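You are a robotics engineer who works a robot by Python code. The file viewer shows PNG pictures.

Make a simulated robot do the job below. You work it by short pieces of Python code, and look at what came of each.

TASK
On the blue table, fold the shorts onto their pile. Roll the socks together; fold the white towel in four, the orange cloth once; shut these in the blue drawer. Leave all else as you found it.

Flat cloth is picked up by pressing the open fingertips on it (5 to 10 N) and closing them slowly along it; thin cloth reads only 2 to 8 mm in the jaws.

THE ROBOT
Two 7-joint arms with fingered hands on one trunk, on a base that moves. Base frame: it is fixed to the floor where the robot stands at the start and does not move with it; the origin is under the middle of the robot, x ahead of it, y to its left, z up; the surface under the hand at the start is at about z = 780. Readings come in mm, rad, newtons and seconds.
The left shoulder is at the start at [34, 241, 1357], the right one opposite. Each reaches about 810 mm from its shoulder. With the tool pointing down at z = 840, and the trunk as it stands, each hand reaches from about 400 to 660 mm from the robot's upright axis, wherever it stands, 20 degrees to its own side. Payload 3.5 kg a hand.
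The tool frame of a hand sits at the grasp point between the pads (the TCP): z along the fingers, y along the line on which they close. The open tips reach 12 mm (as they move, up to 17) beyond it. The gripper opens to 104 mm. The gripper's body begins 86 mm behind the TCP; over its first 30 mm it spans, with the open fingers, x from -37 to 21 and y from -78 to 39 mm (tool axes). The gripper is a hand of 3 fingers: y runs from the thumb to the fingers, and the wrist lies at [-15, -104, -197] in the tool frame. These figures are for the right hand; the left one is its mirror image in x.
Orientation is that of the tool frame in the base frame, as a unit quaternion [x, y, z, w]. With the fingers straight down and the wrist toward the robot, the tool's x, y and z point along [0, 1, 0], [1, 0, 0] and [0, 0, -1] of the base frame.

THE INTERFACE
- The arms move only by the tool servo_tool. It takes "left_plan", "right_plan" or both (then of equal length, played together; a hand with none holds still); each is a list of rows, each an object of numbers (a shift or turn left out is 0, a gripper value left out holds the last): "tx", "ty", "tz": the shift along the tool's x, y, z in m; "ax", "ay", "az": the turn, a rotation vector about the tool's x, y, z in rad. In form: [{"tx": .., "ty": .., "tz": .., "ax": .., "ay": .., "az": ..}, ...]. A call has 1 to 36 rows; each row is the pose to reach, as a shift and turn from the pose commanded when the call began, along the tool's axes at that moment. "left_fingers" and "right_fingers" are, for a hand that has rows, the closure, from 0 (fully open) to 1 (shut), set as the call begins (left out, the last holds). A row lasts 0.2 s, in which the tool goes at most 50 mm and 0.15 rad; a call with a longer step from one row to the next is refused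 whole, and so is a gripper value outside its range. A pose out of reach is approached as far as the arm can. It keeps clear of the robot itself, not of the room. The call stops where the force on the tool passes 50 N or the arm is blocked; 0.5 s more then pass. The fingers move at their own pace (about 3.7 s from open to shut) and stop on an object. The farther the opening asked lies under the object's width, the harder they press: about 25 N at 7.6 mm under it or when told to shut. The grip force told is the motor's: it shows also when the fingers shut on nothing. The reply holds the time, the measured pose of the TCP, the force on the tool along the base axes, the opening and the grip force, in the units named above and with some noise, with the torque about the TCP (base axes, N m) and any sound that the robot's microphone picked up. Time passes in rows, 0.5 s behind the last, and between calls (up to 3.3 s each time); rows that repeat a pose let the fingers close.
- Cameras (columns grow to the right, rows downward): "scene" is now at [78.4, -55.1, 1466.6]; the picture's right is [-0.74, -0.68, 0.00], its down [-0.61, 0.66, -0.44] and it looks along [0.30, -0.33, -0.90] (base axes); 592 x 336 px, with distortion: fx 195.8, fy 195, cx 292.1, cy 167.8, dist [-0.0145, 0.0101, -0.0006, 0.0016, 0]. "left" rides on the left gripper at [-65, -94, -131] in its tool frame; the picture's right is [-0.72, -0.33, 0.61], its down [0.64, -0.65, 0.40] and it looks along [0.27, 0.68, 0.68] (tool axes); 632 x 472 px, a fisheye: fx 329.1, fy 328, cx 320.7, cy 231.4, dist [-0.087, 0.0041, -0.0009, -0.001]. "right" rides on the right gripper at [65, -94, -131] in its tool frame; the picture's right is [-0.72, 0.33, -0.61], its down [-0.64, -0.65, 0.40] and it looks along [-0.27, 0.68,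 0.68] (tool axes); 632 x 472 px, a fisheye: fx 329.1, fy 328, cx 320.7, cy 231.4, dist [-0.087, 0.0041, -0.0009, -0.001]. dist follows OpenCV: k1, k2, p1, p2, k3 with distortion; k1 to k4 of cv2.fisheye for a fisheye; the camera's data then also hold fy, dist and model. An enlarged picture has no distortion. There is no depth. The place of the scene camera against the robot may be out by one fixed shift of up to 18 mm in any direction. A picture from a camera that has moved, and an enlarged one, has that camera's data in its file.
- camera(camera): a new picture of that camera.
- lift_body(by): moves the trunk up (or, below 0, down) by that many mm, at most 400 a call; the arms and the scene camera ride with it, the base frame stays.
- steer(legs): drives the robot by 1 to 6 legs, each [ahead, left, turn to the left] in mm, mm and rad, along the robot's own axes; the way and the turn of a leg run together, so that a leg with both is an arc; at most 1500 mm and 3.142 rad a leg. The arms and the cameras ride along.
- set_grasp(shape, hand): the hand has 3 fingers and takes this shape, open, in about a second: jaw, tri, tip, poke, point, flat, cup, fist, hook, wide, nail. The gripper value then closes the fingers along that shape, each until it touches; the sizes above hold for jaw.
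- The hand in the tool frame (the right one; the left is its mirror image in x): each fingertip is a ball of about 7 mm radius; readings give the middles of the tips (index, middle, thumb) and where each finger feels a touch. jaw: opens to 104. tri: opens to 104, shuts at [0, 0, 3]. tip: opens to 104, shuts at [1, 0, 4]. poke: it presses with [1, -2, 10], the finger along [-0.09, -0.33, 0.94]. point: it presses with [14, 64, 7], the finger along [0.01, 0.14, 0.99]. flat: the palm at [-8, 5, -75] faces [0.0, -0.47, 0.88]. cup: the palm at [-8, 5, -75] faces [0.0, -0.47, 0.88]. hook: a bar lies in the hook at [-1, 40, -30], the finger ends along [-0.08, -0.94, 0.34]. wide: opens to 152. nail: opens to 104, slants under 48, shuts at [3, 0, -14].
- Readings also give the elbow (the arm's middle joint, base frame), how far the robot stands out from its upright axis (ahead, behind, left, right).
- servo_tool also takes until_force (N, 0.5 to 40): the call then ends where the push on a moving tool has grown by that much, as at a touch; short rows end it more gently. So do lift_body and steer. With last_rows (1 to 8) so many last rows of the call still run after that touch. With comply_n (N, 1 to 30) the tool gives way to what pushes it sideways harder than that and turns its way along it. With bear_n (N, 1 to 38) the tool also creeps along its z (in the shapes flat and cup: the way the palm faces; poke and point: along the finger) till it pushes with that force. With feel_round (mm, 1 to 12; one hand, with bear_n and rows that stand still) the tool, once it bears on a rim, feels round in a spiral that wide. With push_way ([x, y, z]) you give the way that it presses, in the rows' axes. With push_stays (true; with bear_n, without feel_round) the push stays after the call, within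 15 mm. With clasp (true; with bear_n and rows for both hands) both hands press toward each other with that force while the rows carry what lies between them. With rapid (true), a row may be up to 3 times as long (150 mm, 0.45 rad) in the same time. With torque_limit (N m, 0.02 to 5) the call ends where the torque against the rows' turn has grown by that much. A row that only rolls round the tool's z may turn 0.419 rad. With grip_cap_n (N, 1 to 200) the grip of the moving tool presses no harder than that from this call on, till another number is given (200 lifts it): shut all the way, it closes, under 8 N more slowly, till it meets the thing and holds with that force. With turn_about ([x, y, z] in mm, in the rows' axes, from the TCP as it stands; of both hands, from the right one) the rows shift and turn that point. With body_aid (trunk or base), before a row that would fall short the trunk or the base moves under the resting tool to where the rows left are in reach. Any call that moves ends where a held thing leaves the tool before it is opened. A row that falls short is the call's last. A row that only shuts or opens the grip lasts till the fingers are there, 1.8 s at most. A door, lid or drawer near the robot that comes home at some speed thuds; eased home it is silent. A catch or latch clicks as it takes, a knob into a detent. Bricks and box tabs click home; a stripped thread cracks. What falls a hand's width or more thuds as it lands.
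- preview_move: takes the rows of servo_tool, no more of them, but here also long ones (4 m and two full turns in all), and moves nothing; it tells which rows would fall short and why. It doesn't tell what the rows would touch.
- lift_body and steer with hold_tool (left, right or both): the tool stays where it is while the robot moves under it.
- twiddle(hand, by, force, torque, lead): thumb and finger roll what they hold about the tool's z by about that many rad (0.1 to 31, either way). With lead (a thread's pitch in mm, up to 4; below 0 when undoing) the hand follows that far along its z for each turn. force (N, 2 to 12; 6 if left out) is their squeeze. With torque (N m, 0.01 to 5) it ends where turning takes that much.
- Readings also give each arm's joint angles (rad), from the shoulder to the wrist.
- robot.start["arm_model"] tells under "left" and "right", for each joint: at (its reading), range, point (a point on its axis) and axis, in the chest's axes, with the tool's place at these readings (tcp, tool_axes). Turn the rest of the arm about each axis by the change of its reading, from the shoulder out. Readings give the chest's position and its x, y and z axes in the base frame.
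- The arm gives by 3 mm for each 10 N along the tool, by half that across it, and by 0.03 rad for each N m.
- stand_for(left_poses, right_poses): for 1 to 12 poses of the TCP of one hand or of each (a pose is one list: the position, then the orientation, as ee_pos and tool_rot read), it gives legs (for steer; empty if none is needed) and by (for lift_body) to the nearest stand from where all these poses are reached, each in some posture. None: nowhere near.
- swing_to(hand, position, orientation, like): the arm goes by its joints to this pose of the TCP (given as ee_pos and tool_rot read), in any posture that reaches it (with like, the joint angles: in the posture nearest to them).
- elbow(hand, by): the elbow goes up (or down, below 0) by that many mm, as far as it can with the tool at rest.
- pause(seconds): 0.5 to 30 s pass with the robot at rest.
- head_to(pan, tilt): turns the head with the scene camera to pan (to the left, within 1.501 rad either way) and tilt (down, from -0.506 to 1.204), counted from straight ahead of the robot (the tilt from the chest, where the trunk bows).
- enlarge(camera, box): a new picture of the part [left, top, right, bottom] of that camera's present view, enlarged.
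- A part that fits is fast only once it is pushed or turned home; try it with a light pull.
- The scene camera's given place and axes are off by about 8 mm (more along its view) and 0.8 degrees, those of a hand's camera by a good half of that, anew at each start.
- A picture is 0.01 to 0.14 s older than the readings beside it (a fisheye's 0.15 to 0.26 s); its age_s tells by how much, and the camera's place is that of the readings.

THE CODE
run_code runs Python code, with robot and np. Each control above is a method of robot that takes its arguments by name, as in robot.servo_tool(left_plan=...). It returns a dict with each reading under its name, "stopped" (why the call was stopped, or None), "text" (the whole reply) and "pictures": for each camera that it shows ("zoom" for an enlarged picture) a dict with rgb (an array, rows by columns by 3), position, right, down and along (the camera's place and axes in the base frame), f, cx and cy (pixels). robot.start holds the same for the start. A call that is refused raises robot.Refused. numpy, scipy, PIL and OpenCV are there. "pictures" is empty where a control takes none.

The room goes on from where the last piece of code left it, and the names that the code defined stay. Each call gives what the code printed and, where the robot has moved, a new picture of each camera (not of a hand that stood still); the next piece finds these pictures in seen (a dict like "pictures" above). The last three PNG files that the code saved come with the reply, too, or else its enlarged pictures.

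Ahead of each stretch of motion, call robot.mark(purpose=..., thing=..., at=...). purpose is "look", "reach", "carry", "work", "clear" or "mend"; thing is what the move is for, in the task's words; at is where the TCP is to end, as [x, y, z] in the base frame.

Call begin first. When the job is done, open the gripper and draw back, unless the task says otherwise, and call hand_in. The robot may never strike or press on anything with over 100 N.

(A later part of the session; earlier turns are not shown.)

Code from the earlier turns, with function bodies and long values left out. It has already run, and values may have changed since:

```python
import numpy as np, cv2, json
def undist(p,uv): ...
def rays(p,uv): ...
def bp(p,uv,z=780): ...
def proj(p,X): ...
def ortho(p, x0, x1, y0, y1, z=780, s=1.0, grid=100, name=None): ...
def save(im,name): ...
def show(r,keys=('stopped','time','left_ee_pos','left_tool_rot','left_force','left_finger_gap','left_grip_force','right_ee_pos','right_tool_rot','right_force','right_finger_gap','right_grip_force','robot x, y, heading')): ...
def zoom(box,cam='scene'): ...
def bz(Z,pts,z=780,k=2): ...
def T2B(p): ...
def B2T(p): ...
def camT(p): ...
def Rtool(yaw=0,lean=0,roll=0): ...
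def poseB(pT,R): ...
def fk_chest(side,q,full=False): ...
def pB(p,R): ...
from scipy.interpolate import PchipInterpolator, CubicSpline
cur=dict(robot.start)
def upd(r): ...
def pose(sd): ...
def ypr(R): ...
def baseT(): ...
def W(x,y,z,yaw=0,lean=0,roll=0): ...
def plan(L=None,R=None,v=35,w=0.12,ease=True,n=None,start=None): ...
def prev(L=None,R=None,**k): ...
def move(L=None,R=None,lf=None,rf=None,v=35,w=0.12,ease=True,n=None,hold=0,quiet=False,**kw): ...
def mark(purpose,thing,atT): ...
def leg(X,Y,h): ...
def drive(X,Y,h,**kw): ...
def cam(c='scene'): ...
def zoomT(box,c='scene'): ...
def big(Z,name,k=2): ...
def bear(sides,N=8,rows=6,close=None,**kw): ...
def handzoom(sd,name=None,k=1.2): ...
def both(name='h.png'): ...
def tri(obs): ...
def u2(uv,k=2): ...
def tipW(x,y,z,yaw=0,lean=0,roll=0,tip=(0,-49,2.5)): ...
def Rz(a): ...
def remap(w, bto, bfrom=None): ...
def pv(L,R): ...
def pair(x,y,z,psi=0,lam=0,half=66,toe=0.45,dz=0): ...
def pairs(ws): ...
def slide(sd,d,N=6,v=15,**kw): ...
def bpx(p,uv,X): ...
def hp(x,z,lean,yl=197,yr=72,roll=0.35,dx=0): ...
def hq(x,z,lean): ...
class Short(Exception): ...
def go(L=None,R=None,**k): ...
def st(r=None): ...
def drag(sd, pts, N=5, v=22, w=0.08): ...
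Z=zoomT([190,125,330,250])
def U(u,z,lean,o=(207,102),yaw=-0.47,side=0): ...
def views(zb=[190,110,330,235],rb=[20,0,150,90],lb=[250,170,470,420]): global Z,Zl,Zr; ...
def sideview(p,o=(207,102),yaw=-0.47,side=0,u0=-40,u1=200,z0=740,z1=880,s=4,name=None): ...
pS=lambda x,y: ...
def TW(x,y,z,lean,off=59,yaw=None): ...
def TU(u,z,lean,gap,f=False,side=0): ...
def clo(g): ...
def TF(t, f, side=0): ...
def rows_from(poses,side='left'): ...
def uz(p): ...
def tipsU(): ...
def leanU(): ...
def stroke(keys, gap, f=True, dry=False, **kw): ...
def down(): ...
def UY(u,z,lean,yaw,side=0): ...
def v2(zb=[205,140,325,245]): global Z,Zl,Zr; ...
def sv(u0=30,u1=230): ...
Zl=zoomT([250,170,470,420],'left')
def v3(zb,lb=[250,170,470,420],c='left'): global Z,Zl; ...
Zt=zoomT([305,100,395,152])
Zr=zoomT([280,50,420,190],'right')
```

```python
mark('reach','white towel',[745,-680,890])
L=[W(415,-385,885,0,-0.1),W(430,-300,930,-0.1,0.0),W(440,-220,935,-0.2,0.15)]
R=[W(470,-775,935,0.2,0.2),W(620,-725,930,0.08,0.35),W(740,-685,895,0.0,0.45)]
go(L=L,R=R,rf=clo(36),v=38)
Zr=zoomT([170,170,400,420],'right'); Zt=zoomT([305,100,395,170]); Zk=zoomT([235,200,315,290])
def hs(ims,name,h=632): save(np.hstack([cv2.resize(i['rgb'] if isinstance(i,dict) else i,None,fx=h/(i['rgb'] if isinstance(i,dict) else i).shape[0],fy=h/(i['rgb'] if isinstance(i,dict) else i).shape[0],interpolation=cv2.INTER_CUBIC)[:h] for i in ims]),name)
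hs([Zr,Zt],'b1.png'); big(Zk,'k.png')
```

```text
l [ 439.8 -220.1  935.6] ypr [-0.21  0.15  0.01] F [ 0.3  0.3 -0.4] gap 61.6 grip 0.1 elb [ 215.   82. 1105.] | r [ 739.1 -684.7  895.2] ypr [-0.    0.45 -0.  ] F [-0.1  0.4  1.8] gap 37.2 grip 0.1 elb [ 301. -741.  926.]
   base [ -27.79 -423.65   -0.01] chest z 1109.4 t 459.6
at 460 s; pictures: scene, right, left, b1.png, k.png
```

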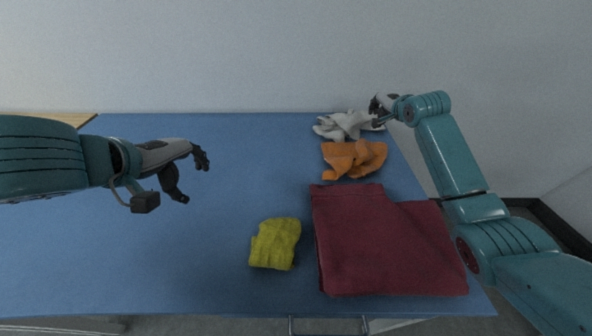

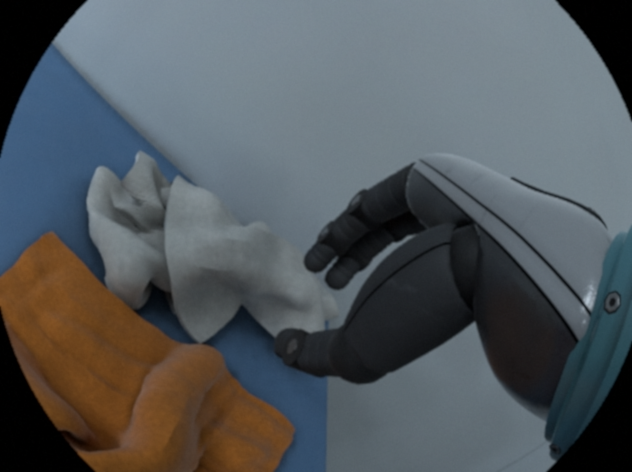

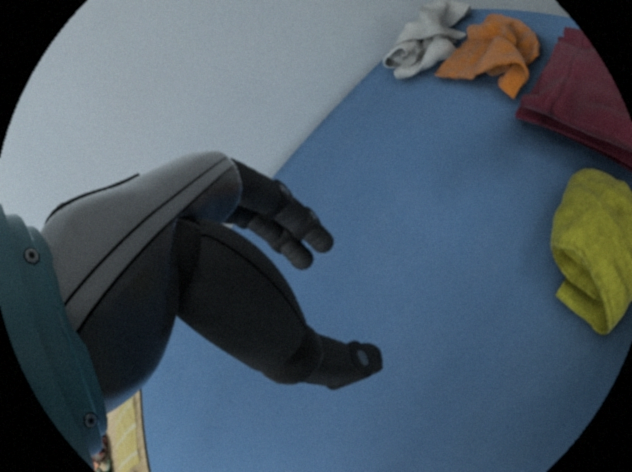

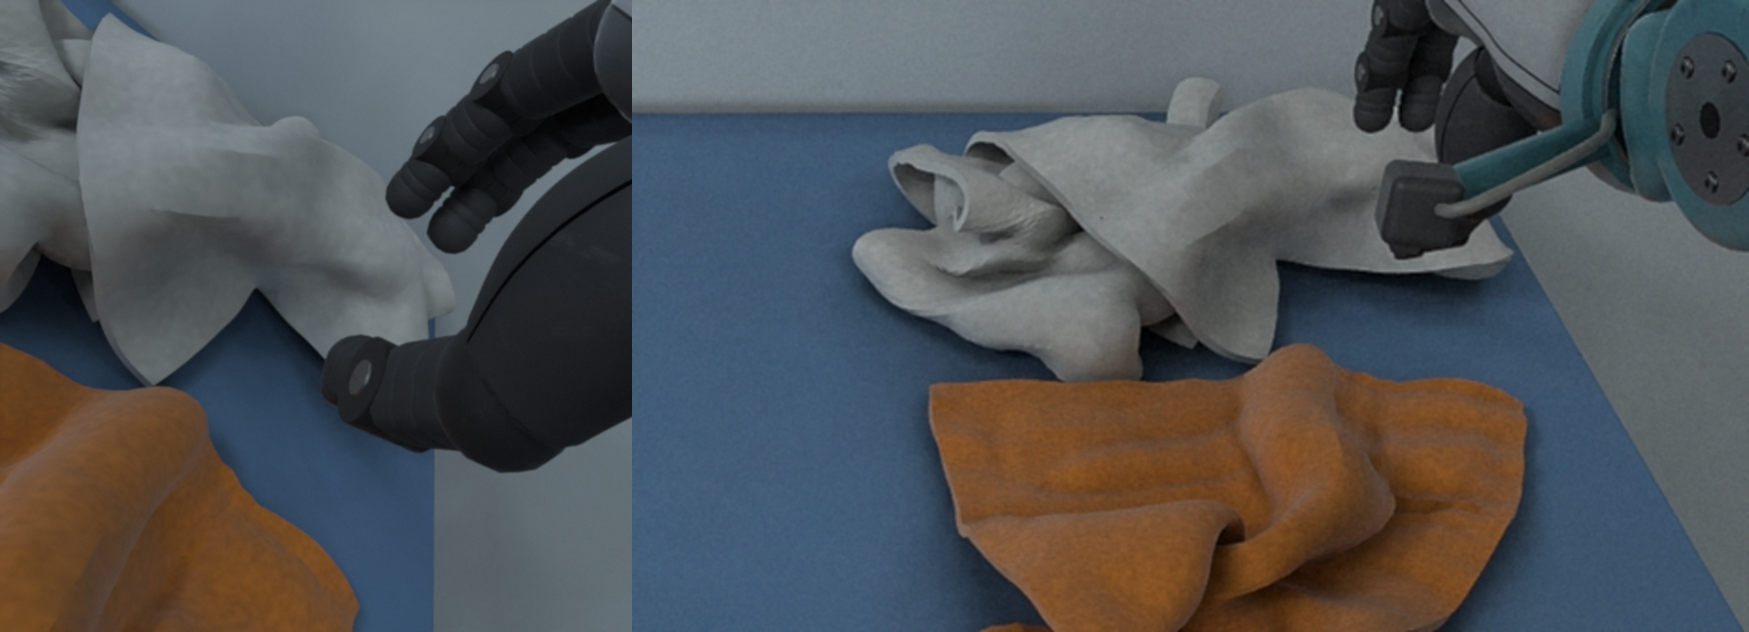

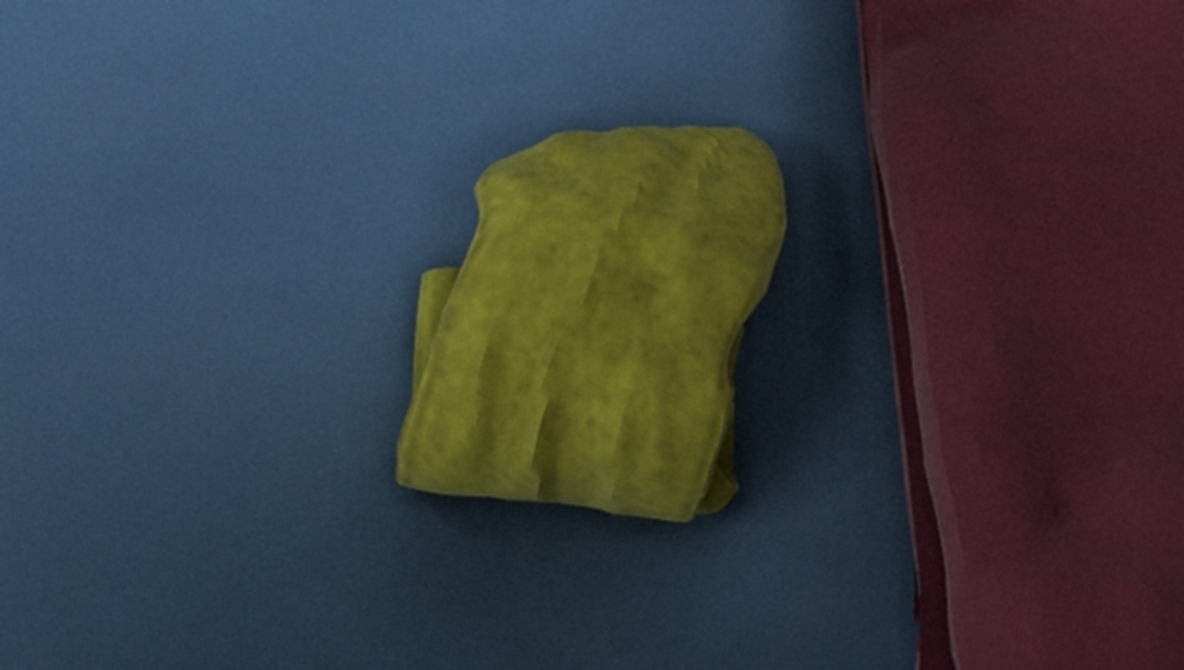

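```python
k=632/Zt['rgb'].shape[0]; kr=632/Zr['rgb'].shape[0]; print(Zr['rgb'].shape,Zt['rgb'].shape)
s=lambda x,y: u2((x-632,y),k)
for n,a,b in [('C1',s(1263,358),(152,385)),('crease',s(1190,245),(152,210)),('edge',s(1277,262),(255,288)),('buried',s(1194,345),(96,321)),('orangeC',s(931,385),(0,0)),('hump',s(1305,345),(185,392)),('leftedge',s(1170,300),(95,270))]:
    print(n,tri([(Zt,a),(Zr,b)]))
print(bp(Zr,[[152,385],[105,340],[255,288],[200,345]],785).round())
print(bp(Zr,[[60,365],[110,388],[230,470]],790).round())
```

```text
(632, 632, 3) (335, 592, 3)
C1 (array([ 736. , -661. ,  814.8]), [0.2, 0.2])
crease (array([ 752.7, -628. ,  853.3]), [2.6, 2.6])
edge (array([ 776. , -672.2,  831.7]), [0.6, 0.6])
buried (array([ 748.4, -637.7,  810.9]), [1.1, 1.1])
orangeC (array([ 778.8, -543.9,  813.9]), [37.1, 37.1])
hump (array([ 720.6, -666.3,  834.4]), [2.3, 2.3])
leftedge (array([ 749.9, -626.2,  828.6]), [4.0, 4.0])
[[ 762. -669.  785.]
 [ 767. -647.  785.]
 [ 834. -690.  785.]
 [ 788. -678.  785.]]
[[ 746. -640.  790.]
 [ 748. -656.  790.]
 [ 746. -704.  790.]]
at 460 s; pictures: none, as the robot has not moved
```

```python
mark('reach','white towel',[788,-665,800])
b=baseT(); drive(b[0],b[1],0.3,hold_tool='right')
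go(R=[W(775,-670,870,0.2,0.15),W(789,-665,835,0.25,0.03)],rf=clo(24),v=25)
Zr=zoomT([170,170,400,420],'right'); 
S=cam(); c=proj(S,np.array([[790,-665,790.]]))[0]; Zt=zoomT([int(c[0]-45),int(c[1]-35),int(c[0]+45),int(c[1]+35)])
hs([Zr,Zt],'b1.png')
```

```text
l [356.3 -88.6 935.6] ypr [0.1  0.15 0.01] F [ 0.3  0.  -0.4] gap 61.6 grip 0.1 elb [  50.  132. 1105.] | r [ 739.5 -683.4  895.3] ypr [0.   0.45 0.01] F [-0.2  0.8  1.9] gap 37.2 grip 0.1 elb [ 317. -758.  901.]
   base [ -27.71 -425.86    0.3 ] chest z 1109.4 t 462.6
l [356.4 -88.8 935.6] ypr [0.1  0.15 0.01] F [ 0.1  0.4 -0.3] gap 61.6 grip 0.0 elb [  51.  132. 1105.] | r [ 788.4 -665.2  835. ] ypr [ 0.25  0.02 -0.  ] F [0.5 0.7 1.2] gap 22.8 grip 0.0 elb [ 409. -703.  994.]
   base [ -27.71 -425.86    0.3 ] chest z 1109.4 t 464.5
at 465 s; pictures: scene, right, left, b1.png
```

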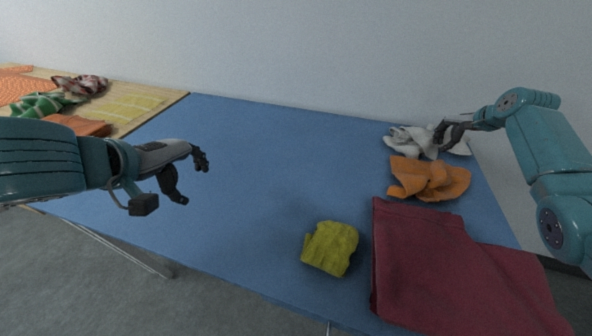

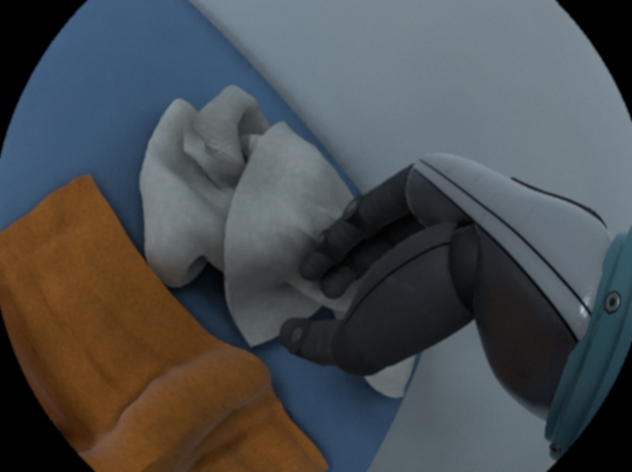

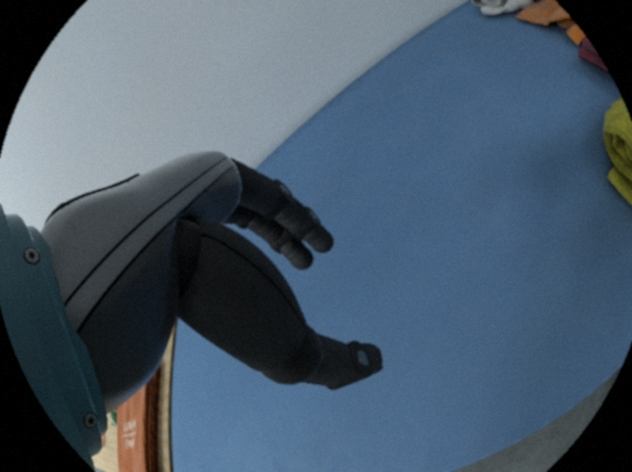

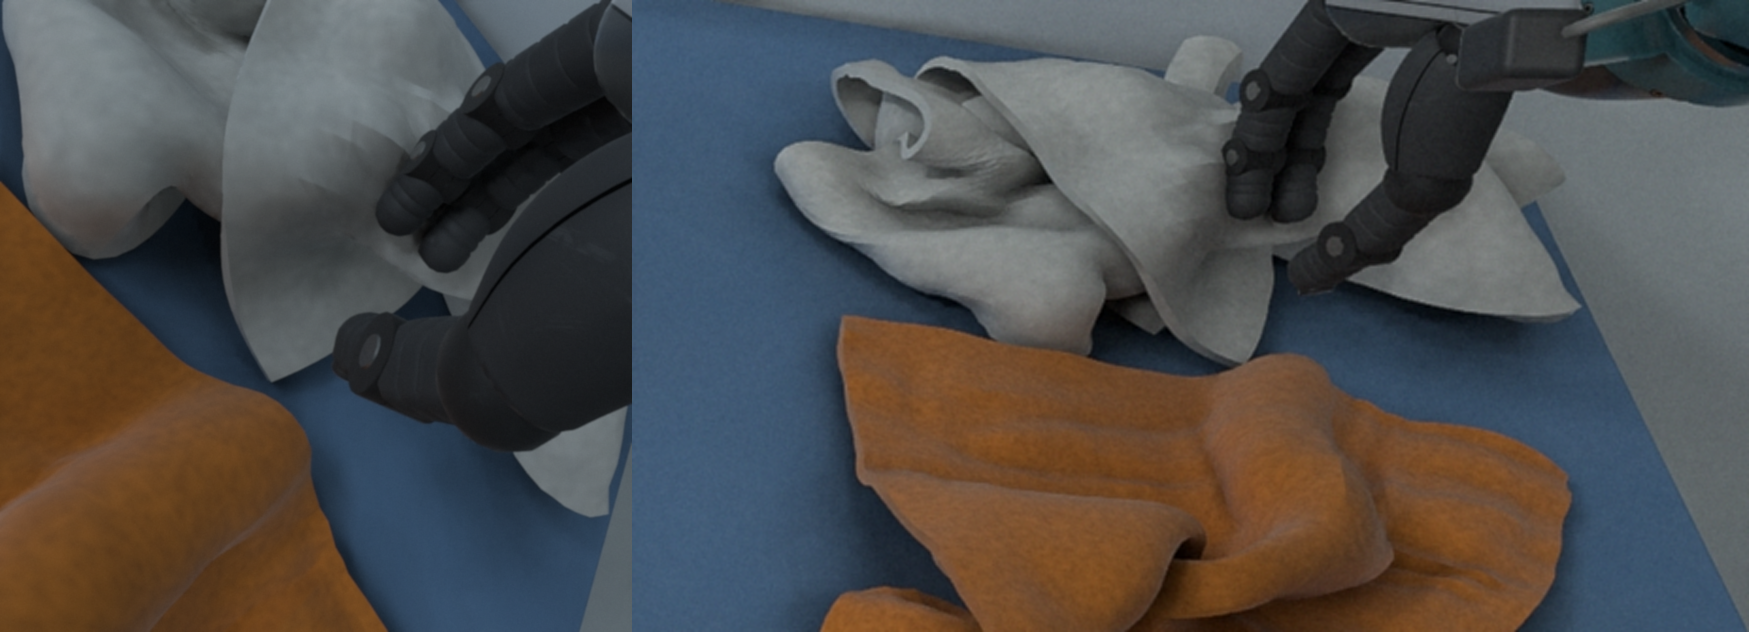

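```python
print(bp(Zr,[[274,380],[228,290],[350,335],[418,287]],785).round(),bp(Zr,[[274,380]],795).round())
print(bp(Zr,[[180,360],[330,555]],790).round())
k=632/Zt['rgb'].shape[0]
print(tri([(Zr,[274,380]),(Zt,u2((1245-632,362),k))]))
```

```text
[[ 766. -672.  785.]
 [ 773. -644.  785.]
 [ 794. -681.  785.]
 [ 829. -690.  785.]] [[ 761. -670.  795.]]
[[ 748. -648.  790.]
 [ 744. -713.  790.]]
(array([ 758.6, -670. ,  798.1]), [1.4, 1.4])
at 465 s; pictures: none, as the robot has not moved
```

```python
go(R=[W(790,-664,802,0.18,0.02)],v=14)
bear(['right'],7,rows=7)
bear(['right'],7,rows=8,close=1.0)
Zr=zoomT([170,170,400,420],'right'); Zt=zoomT([int(c[0]-45),int(c[1]-35),int(c[0]+45),int(c[1]+35)])
hs([Zr,Zt],'b1.png'); print(cur['right_fingertips'])
```

```text
l [355.9 -88.6 935.7] ypr [0.1  0.15 0.01] F [ 0.2  0.1 -0.4] gap 61.6 grip 0.1 elb [  50.  132. 1105.] | r [ 791.1 -663.9  804.4] ypr [ 0.19  0.03 -0.  ] F [-0.4  0.6  6.3] gap 23.9 grip 0.0 elb [ 406. -696.  984.]
   base [ -27.71 -425.86    0.3 ] chest z 1109.5 t 466.1
l [355.9 -88.6 935.8] ypr [0.1  0.15 0.01] F [ 0.1  0.  -0.4] gap 61.6 grip 0.0 elb [  50.  132. 1105.] | r [ 791.2 -663.9  804.2] ypr [ 0.19  0.03 -0.  ] F [-1.   0.3  6.8] gap 24.3 grip 0.1 elb [ 406. -696.  984.]
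   base [ -27.71 -425.86    0.3 ] chest z 1109.4 t 467.6
l [356.  -88.6 935.8] ypr [0.1  0.15 0.01] F [ 0.1  0.4 -0.5] gap 61.6 grip 0.1 elb [  50.  132. 1105.] | r [ 791.2 -664.1  803.9] ypr [0.19 0.03 0.  ] F [0.8 0.3 5.7] gap 0.0 grip 25.2 elb [ 406. -696.  985.]
   base [ -27.71 -425.86    0.3 ] chest z 1109.4 t 470.2
[[7.2, 1.5, 4.3], [-10.3, -0.7, 4.5], [-0.6, -0.7, 3.4]]
at 471 s; pictures: scene, right, b1.png
```

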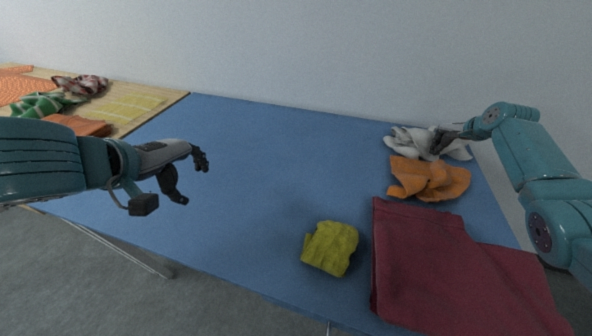

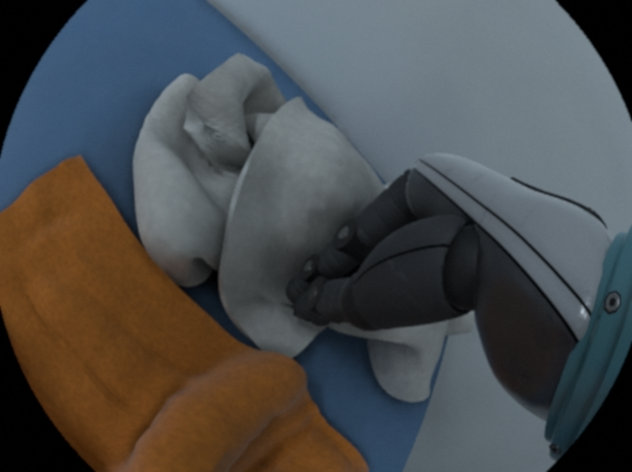

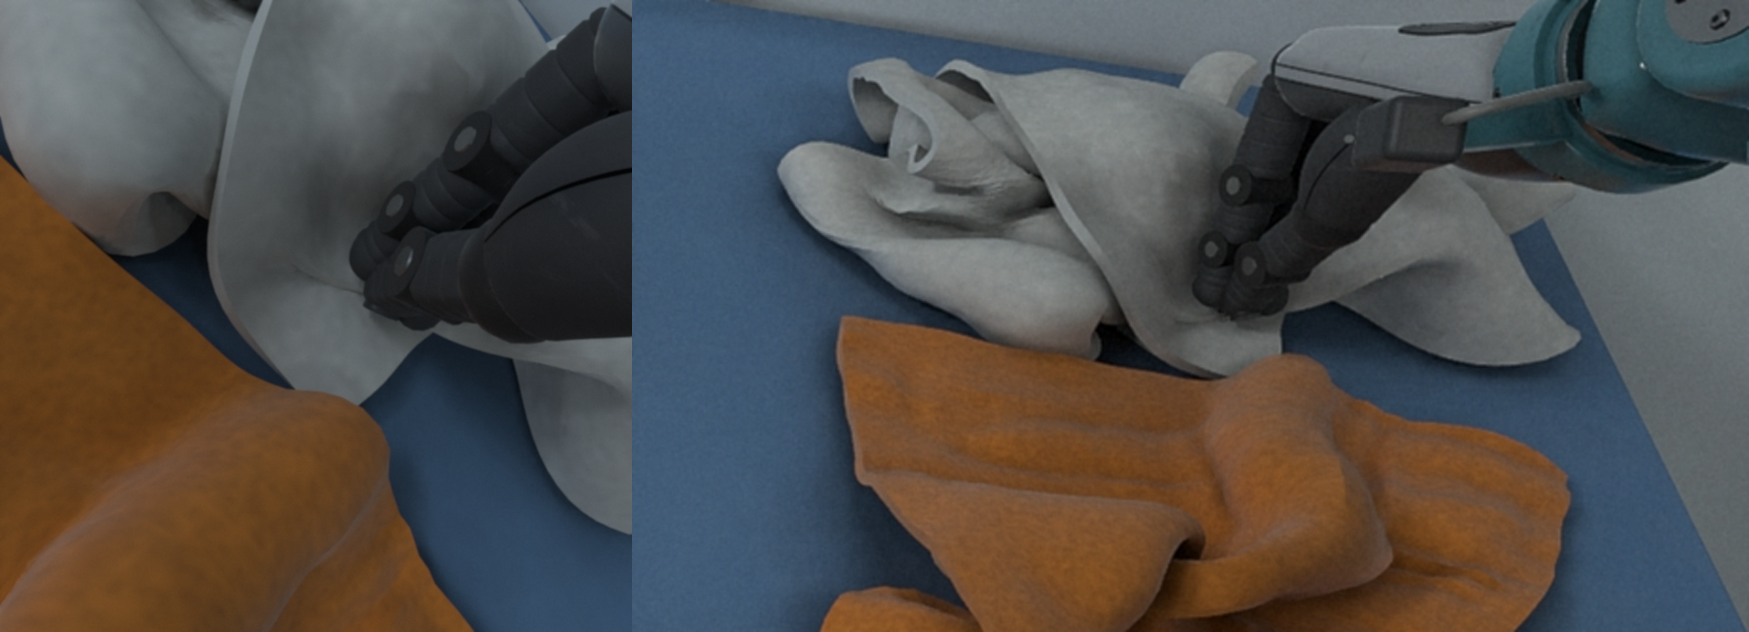

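```python
print(bp(Zr,[[345,420],[360,403],[400,362],[432,335],[295,388],[240,330],[210,260]],784).round())
print(bp(Zr,[[180,330],[260,378],[420,520]],790).round())
Zr2=zoomT([170,230,400,430],'right')
ortho(Zr2,700,860,-740,-600,z=785,s=5,grid=20,name='o.png');
```

```text
[[ 760. -682.  784.]
 [ 766. -683.  784.]
 [ 783. -687.  784.]
 [ 797. -691.  784.]
 [ 756. -666.  784.]
 [ 757. -647.  784.]
 [ 763. -630.  784.]]
[[ 744. -636.  790.]
 [ 749. -656.  790.]
 [ 753. -710.  790.]]
at 473 s; pictures: o.png
```

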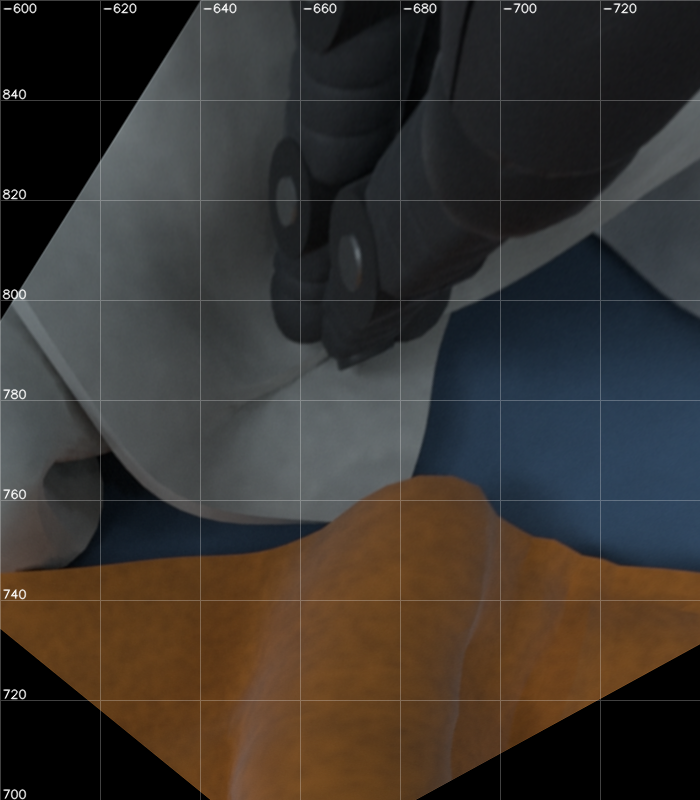

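```python
mark('mend','white towel',[789,-667,800])
move(R=[W(791,-664,818,0.2,0.05),W(790,-666,824,0.22,0.1)],n=3,ease=False,rf=clo(32),quiet=True)
go(R=[W(789,-666,822,0.24,0.17),W(789,-666,804,0.25,0.19)],n=5,ease=False)
bear(['right'],8,rows=6)
Zr=zoomT([170,200,400,430],'right'); Zt=zoomT([int(c[0]-45),int(c[1]-35),int(c[0]+45),int(c[1]+35)])
hs([Zr,Zt],'b1.png'); print(cur['right_fingertips'],cur['right_ft_torque'])
```

```text
l [356.3 -88.8 935.7] ypr [0.1  0.15 0.01] F [-0.   0.1 -0.5] gap 61.6 grip 0.1 elb [  50.  132. 1105.] | r [ 789.9 -666.2  804.7] ypr [ 0.25  0.19 -0.  ] F [0.1 0.1 2.3] gap 31.5 grip 0.1 elb [ 380. -719.  950.]
   base [ -27.71 -425.86    0.3 ] chest z 1109.4 t 476.6
l [355.9 -88.6 935.8] ypr [0.1  0.15 0.01] F [ 0.2  0.2 -0.5] gap 61.6 grip 0.0 elb [  50.  132. 1105.] | r [ 791.8 -666.5  800.2] ypr [ 0.25  0.19 -0.  ] F [-0.6 -0.5  5.7] gap 32.3 grip 0.0 elb [ 381. -717.  950.]
   base [ -27.71 -425.86    0.3 ] chest z 1109.5 t 478.1
[[6.0, 23.1, 4.5], [-9.2, 23.7, 3.7], [0.7, -23.9, 3.7]] [0.03, 0.12, 0.03]
at 478 s; pictures: scene, right, b1.png
```

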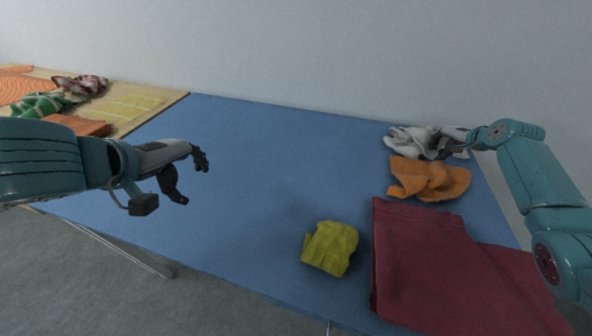

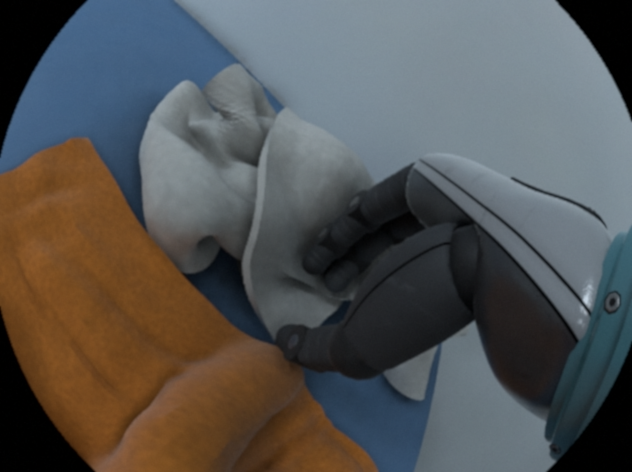

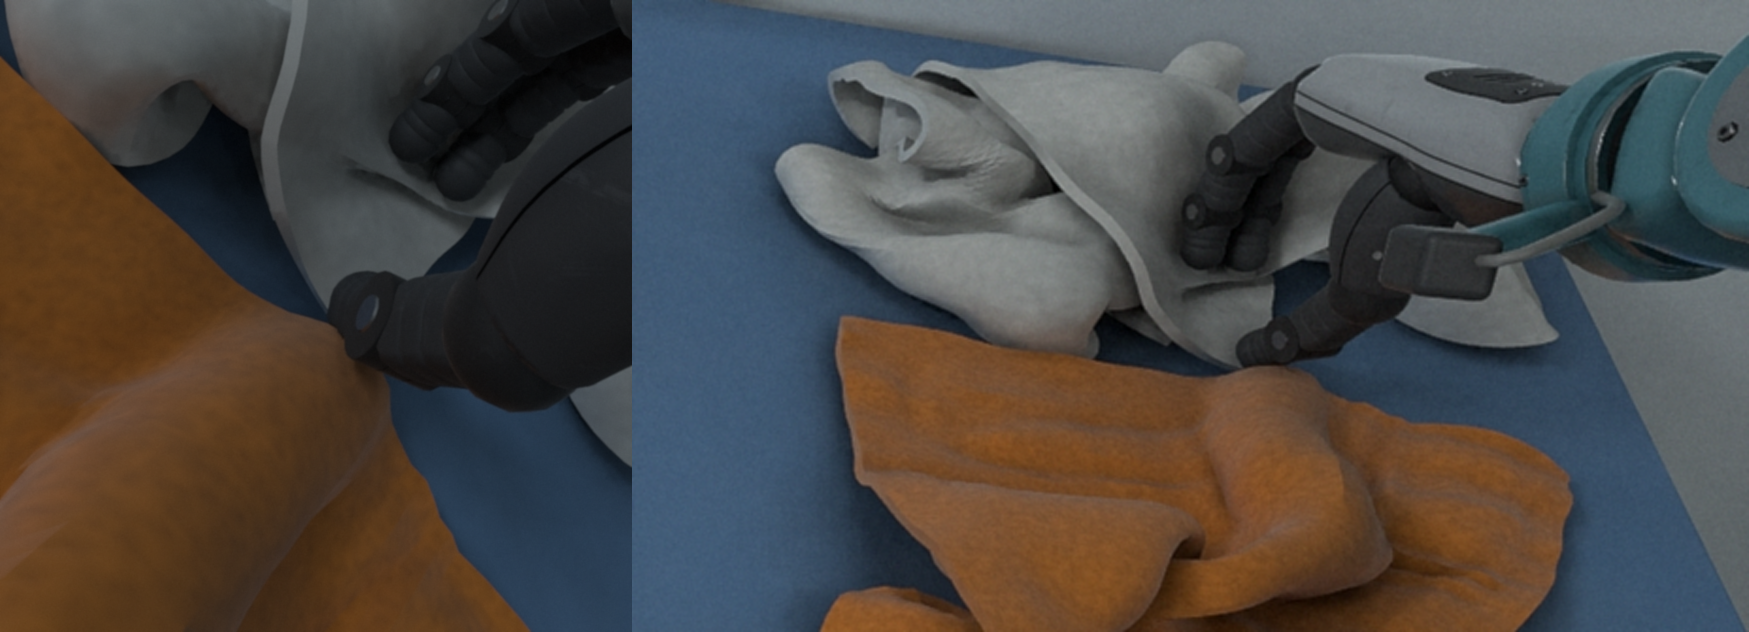

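```python
bear(['right'],8,rows=9,close=1.0)
print(cur['right_fingertips'])
Zr=zoomT([170,200,400,430],'right'); Zt=zoomT([int(c[0]-45),int(c[1]-35),int(c[0]+45),int(c[1]+35)])
hs([Zr,Zt],'b1.png')
```

```text
l [355.9 -88.5 935.8] ypr [0.1  0.15 0.01] F [-0.2  0.  -0.5] gap 61.6 grip 0.1 elb [  50.  132. 1105.] | r [ 792.5 -665.3  798.5] ypr [ 0.25  0.2  -0.  ] F [0.8 0.7 7.5] gap 2.3 grip 25.1 elb [ 381. -716.  949.]
   base [ -27.71 -425.86    0.3 ] chest z 1109.4 t 481.9
[[7.2, 2.4, -0.2], [-10.7, 5.3, -0.3], [-1.0, 16.1, -5.8]]
at 482 s; pictures: scene, right, b1.png
```

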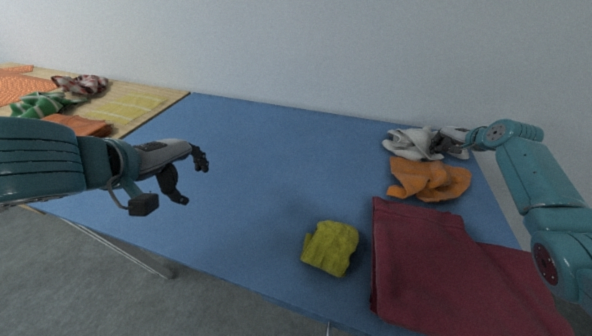

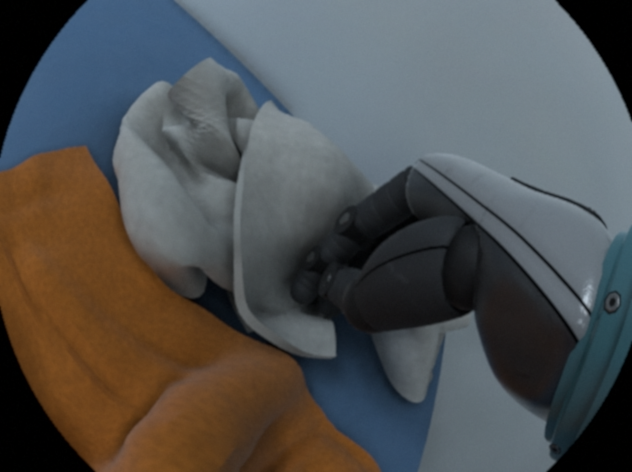

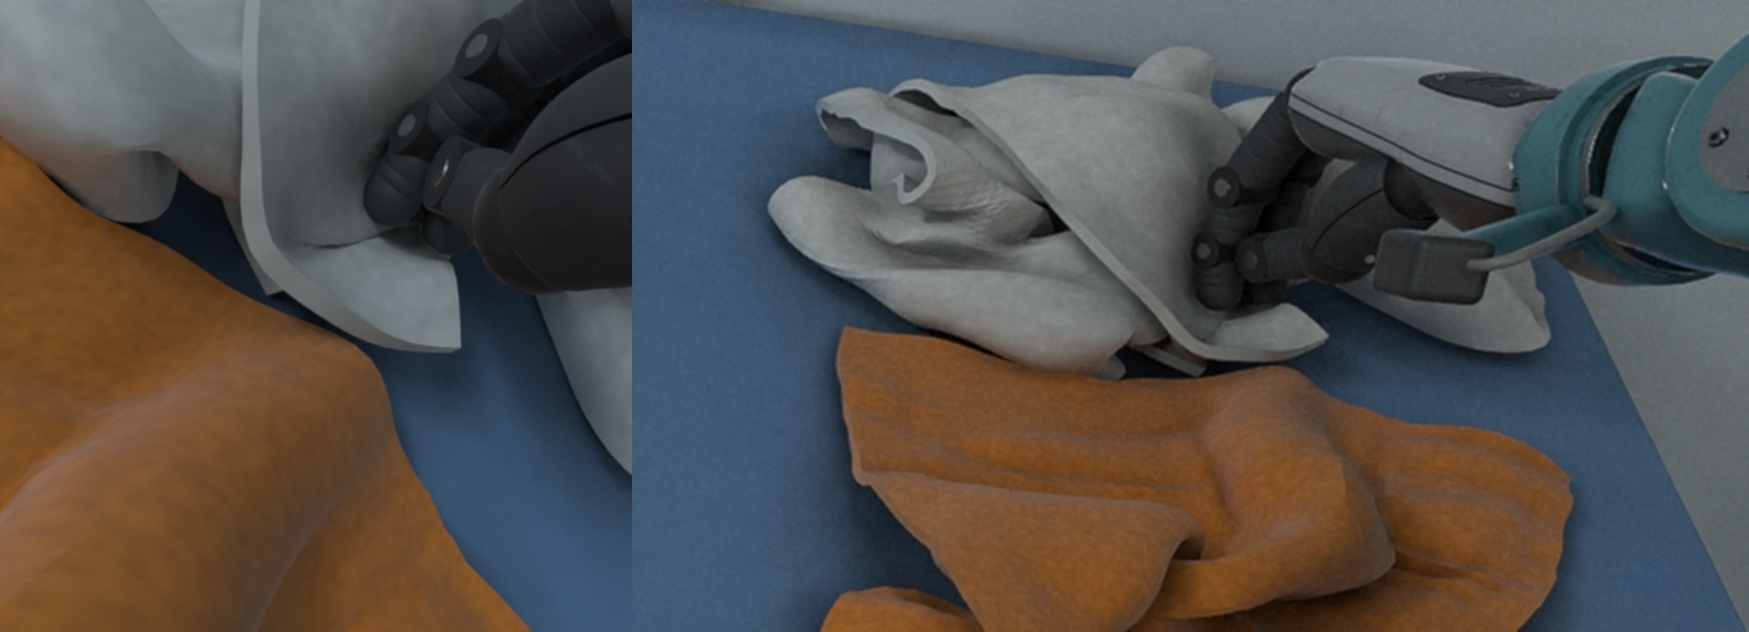

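```python
k=632/Zt['rgb'].shape[0]; s=lambda x,y: u2((x-632,y),k)
print(Zr['position'],Zt['position'])
for n,a,b in [('tip',s(1327,338),(460,349)),('e2',s(1290,307),(452,262)),('buried',s(1201,374),(272,293)),('orangeC',s(846,328),(-60,60))]:
    print(n,tri([(Zt,a),(Zr,b)]))
for z in (785,795,805): print(z,bp(Zr,[[460,349],[452,262],[370,343],[275,275]],z).round()[:,:2].tolist(), bp(Zt,[s(1327,338)],z).round()[:,:2].tolist())
print(bp(Zr,[[272,293]],783).round(),bp(Zt,[s(1201,374)],783).round())
Zl=zoomT([440,0,632,200],'left'); save(Zl['rgb'],'l.png')
```

```text
[ 663.58433067 -631.73304179  908.3       ] [ 173.3677298  -361.22595458 1242.1       ]
tip (array([ 744.4, -680.3,  825.8]), [1.7, 1.7])
e2 (array([ 747.1, -666.2,  834.4]), [1.0, 1.0])
buried (array([ 742.3, -652.5,  801.7]), [0.4, 0.4])
orangeC (array([ 770.3, -554.9,  752.4]), [16.0, 16.0])
785 [[785.0, -702.0], [805.0, -689.0], [766.0, -680.0], [759.0, -653.0]] [[800.0, -713.0]]
795 [[776.0, -696.0], [794.0, -684.0], [757.0, -676.0], [751.0, -652.0]] [[786.0, -706.0]]
805 [[766.0, -691.0], [782.0, -679.0], [749.0, -672.0], [743.0, -650.0]] [[772.0, -698.0]]
[[ 757. -656.  783.]] [[ 766. -665.  783.]]
at 482 s; pictures: l.png
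```

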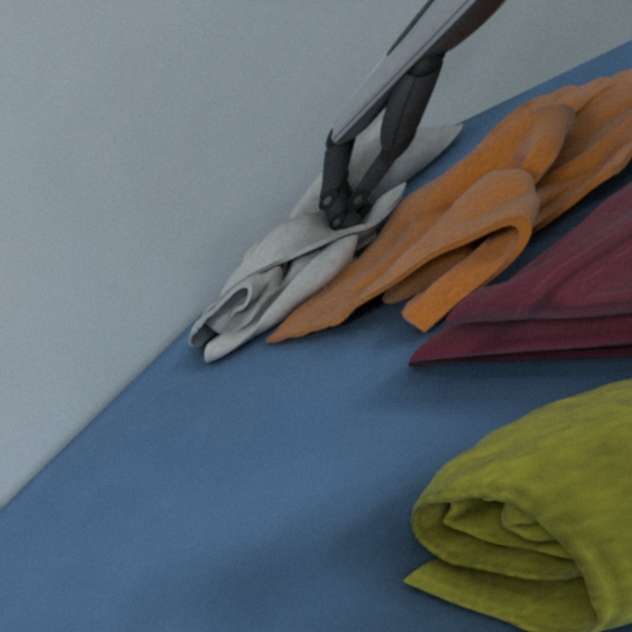

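```python
def tips(sd):
    p,R=pose(sd); f=np.array(cur[sd+'_fingertips']); return p+R@f[2], p+R@((f[0]+f[1])/2*np.array([0,1,1]))
def strokeW(sd,keys,gap,f=True,dry=False,g0=None,**kw):
    # keys: (t,x,y,z,yaw,lean[,roll]) of the finger tips (f) or thumb tip; gap moves at 28 mm/s
    g0=cur[sd+'_finger_gap'] if g0 is None else g0; p,R=pose(sd)
    off=lambda g,ff: np.array([0,g/2+7,3.7]) if ff else np.array([0,-g/2-7.7,2.6])
    K=np.array([[0,*(p+R@off(g0,f)),*ypr(R)]]+[list(k)+[0]*(7-len(k)) for k in keys],float)
    tt=np.arange(1,int(round(K[-1,0]/0.2))+1)*0.2; tt[-1]=K[-1,0]
    Q=PchipInterpolator(K[:,0],K[:,1:])(tt); G=g0+np.sign(gap-g0)*np.minimum(28*tt,abs(gap-g0))
    ps=[]
    for q,g in zip(Q,G):
        Rr=Rtool(*q[3:]); ps.append((q[:3]-Rr@off(g,f),Rr))
    print('other tip:',' '.join('%d,%d,%d'%tuple(a+b@off(g,not f)) for (a,b),g in list(zip(ps,G))[::-2][::-1]))
    rows=rows_from(ps,sd); t=robot.preview_move(**{sd+'_plan':rows})['text']
    if 'every row' not in t: raise Short(t)
    if dry: return
    if abs(gap-g0)>1.5: kw[sd+'_fingers']=clo(gap)
    r=upd(robot.servo_tool(**{sd+'_plan':rows},**kw)); st(r); print('tips',[x.round() for x in tips(sd)],cur[sd+'_fingertips']); return r
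print(tips('right'))
strokeW('right',[(0.6,798,-664,802,0.3,0.08),(1.2,798,-664,802,0.45,0.0),(1.8,798,-664,802,0.55,0.02),(2.2,798,-664,801.5,0.55,0.08)],44,g0=0)
def v4():
    global Zr,Zt,Zl
    Zr=zoomT([170,200,400,430],'right'); Zt=zoomT([int(c[0]-45),int(c[1]-35),int(c[0]+45),int(c[1]+35)]); Zl=zoomT([520,30,590,100],'left')
    hs([Zr,Zt,Zl],'b1.png',500)
v4()
```

```text
(array([ 806.9190461 , -662.69925129,  807.34579795]), array([ 796.0844526 , -664.40780967,  799.49994478]))
other tip: 779,-668,796 767,-673,800 758,-680,802 750,-689,802 747,-694,801 748,-694,797
l [356.2 -88.5 935.7] ypr [0.1  0.15 0.01] F [ 0.1  0.1 -0.5] gap 61.6 grip 0.1 elb [  50.  132. 1105.] | r [ 773.7 -678.8  800.8] ypr [0.55 0.08 0.  ] F [1.1 1.1 4.8] gap 43.7 grip 0.1 elb [ 403. -716.  990.]
   base [ -27.71 -425.86    0.3 ] chest z 1109.4 t 484.6
tips [array([ 748., -695.,  796.]), array([ 798., -664.,  799.])] [[6.1, 27.7, 4.3], [-11.0, 28.8, 3.6], [-0.2, -30.2, 2.7]]
at 485 s; pictures: scene, right, b1.png
```

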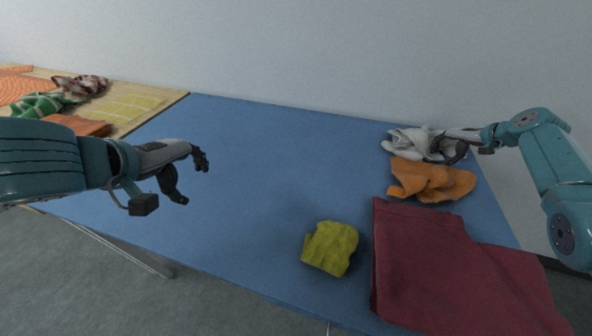

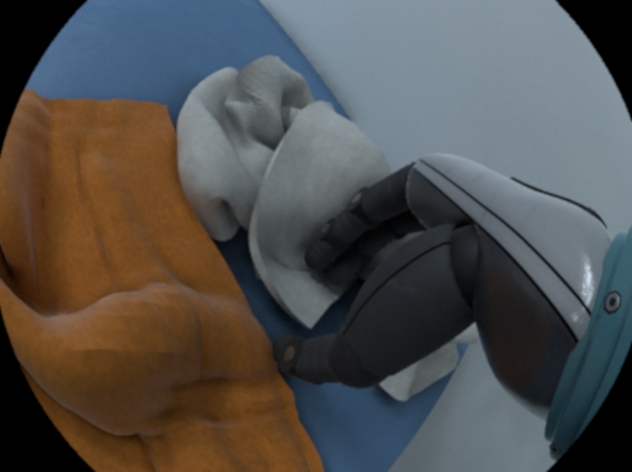

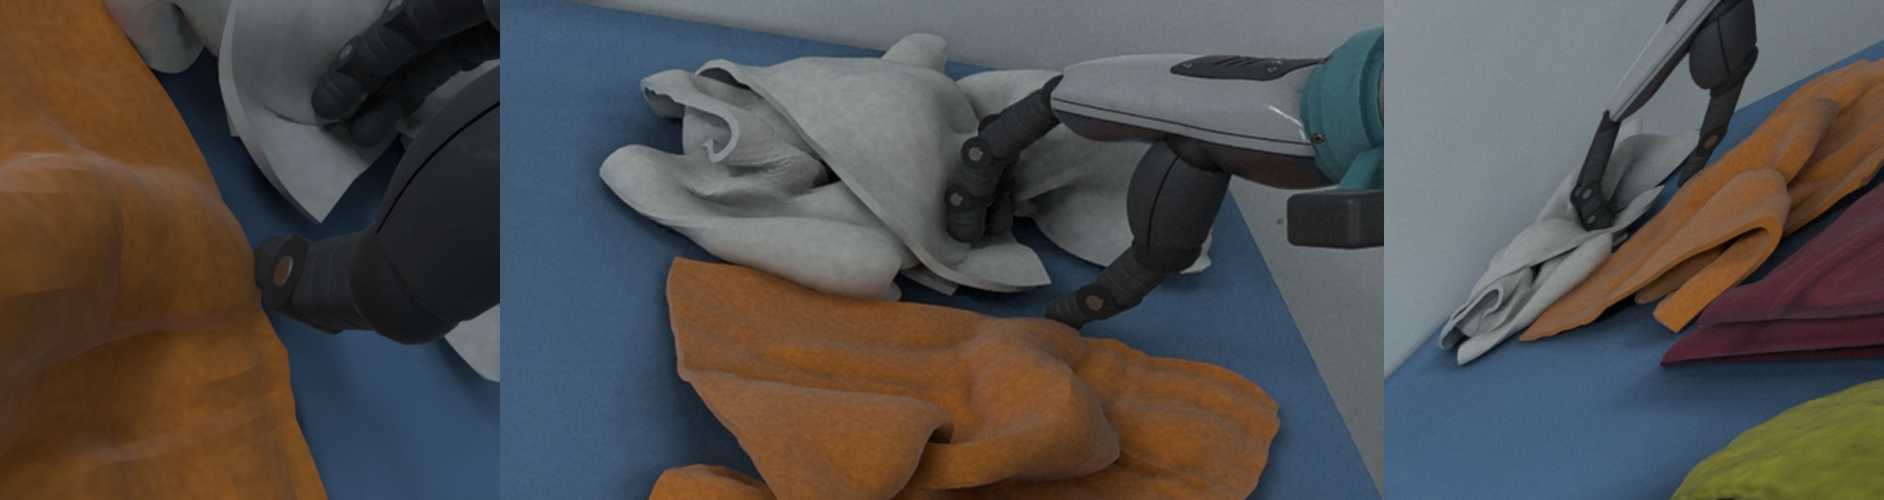

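```python
strokeW('right',[(0.4,798,-664,800.5,0.55,0.23),(0.8,797,-665,800,0.55,0.33),(1.2,794,-667,802,0.55,0.4),(1.6,791,-668,806,0.55,0.36),(2.2,790,-668,808,0.55,0.34)],0)
v4()
```

```text
other tip: 753,-691,792 763,-685,789 771,-680,790 776,-677,797 778,-675,802 777,-675,804
l [356.4 -88.8 935.7] ypr [0.1  0.15 0.01] F [-0.2  0.2 -0.7] gap 61.6 grip 0.0 elb [  50.  132. 1105.] | r [ 782.6 -673.2  807. ] ypr [0.55 0.34 0.  ] F [0.2 0.1 1.9] gap 0.0 grip 25.2 elb [ 374. -730.  947.]
   base [ -27.71 -425.86    0.3 ] chest z 1109.4 t 487.4
tips [array([ 774., -678.,  799.]), array([ 786., -671.,  804.])] [[7.1, 3.8, 4.0], [-8.0, 2.2, 5.2], [0.3, -12.3, 4.2]]
at 487 s; pictures: scene, right, b1.png
```

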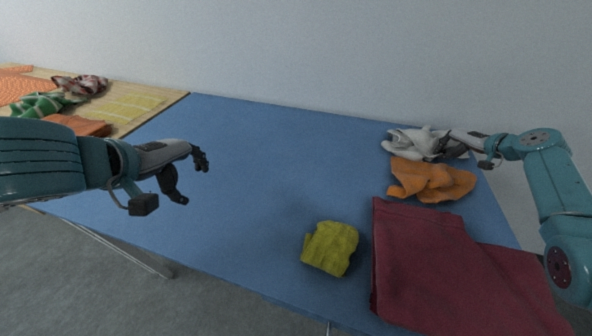

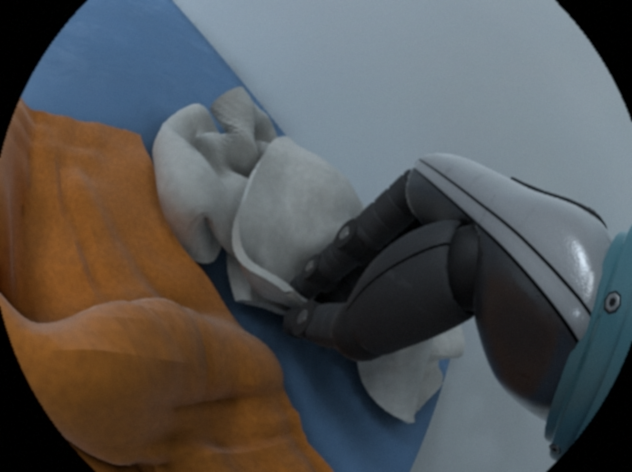

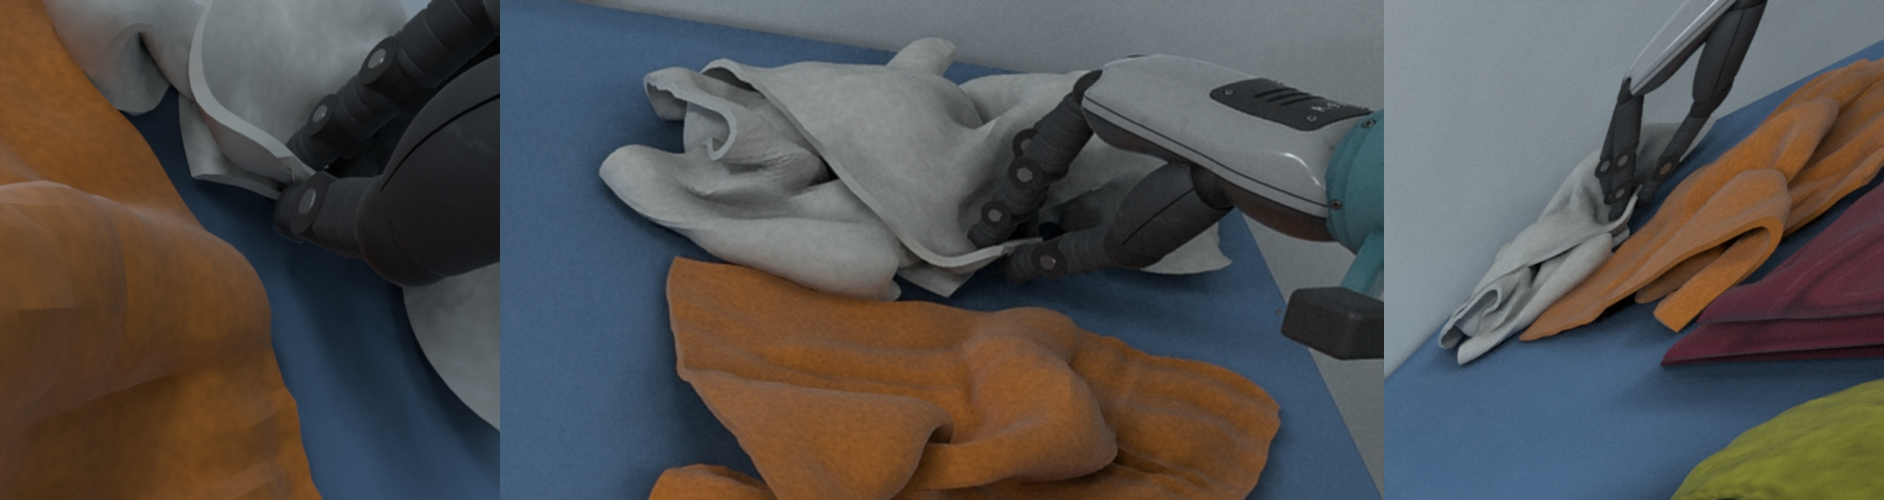

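```python
mark('carry','white towel',[770,-380,1120])
go(R=[W(788,-665,870,0.55,0.4),W(805,-600,980,0.55,0.6),W(800,-480,1070,0.55,0.75),W(770,-370,1120,0.55,0.8)],v=32)
Zt=zoomT([230,0,500,230]); big(Zt,'t.png')
```

```text
l [356.5 -88.7 935.6] ypr [0.1  0.15 0.01] F [-0.3  0.4 -0.9] gap 61.6 grip 0.0 elb [  50.  132. 1105.] | r [ 770.5 -369.1 1118.5] ypr [ 0.55  0.79 -0.  ] F [-0.3 -0.   2.4] gap 0.0 grip 25.1 elb [ 418. -599.  994.]
   base [ -27.71 -425.86    0.3 ] chest z 1109.5 t 491.5
at 492 s; pictures: scene, right, t.png
```

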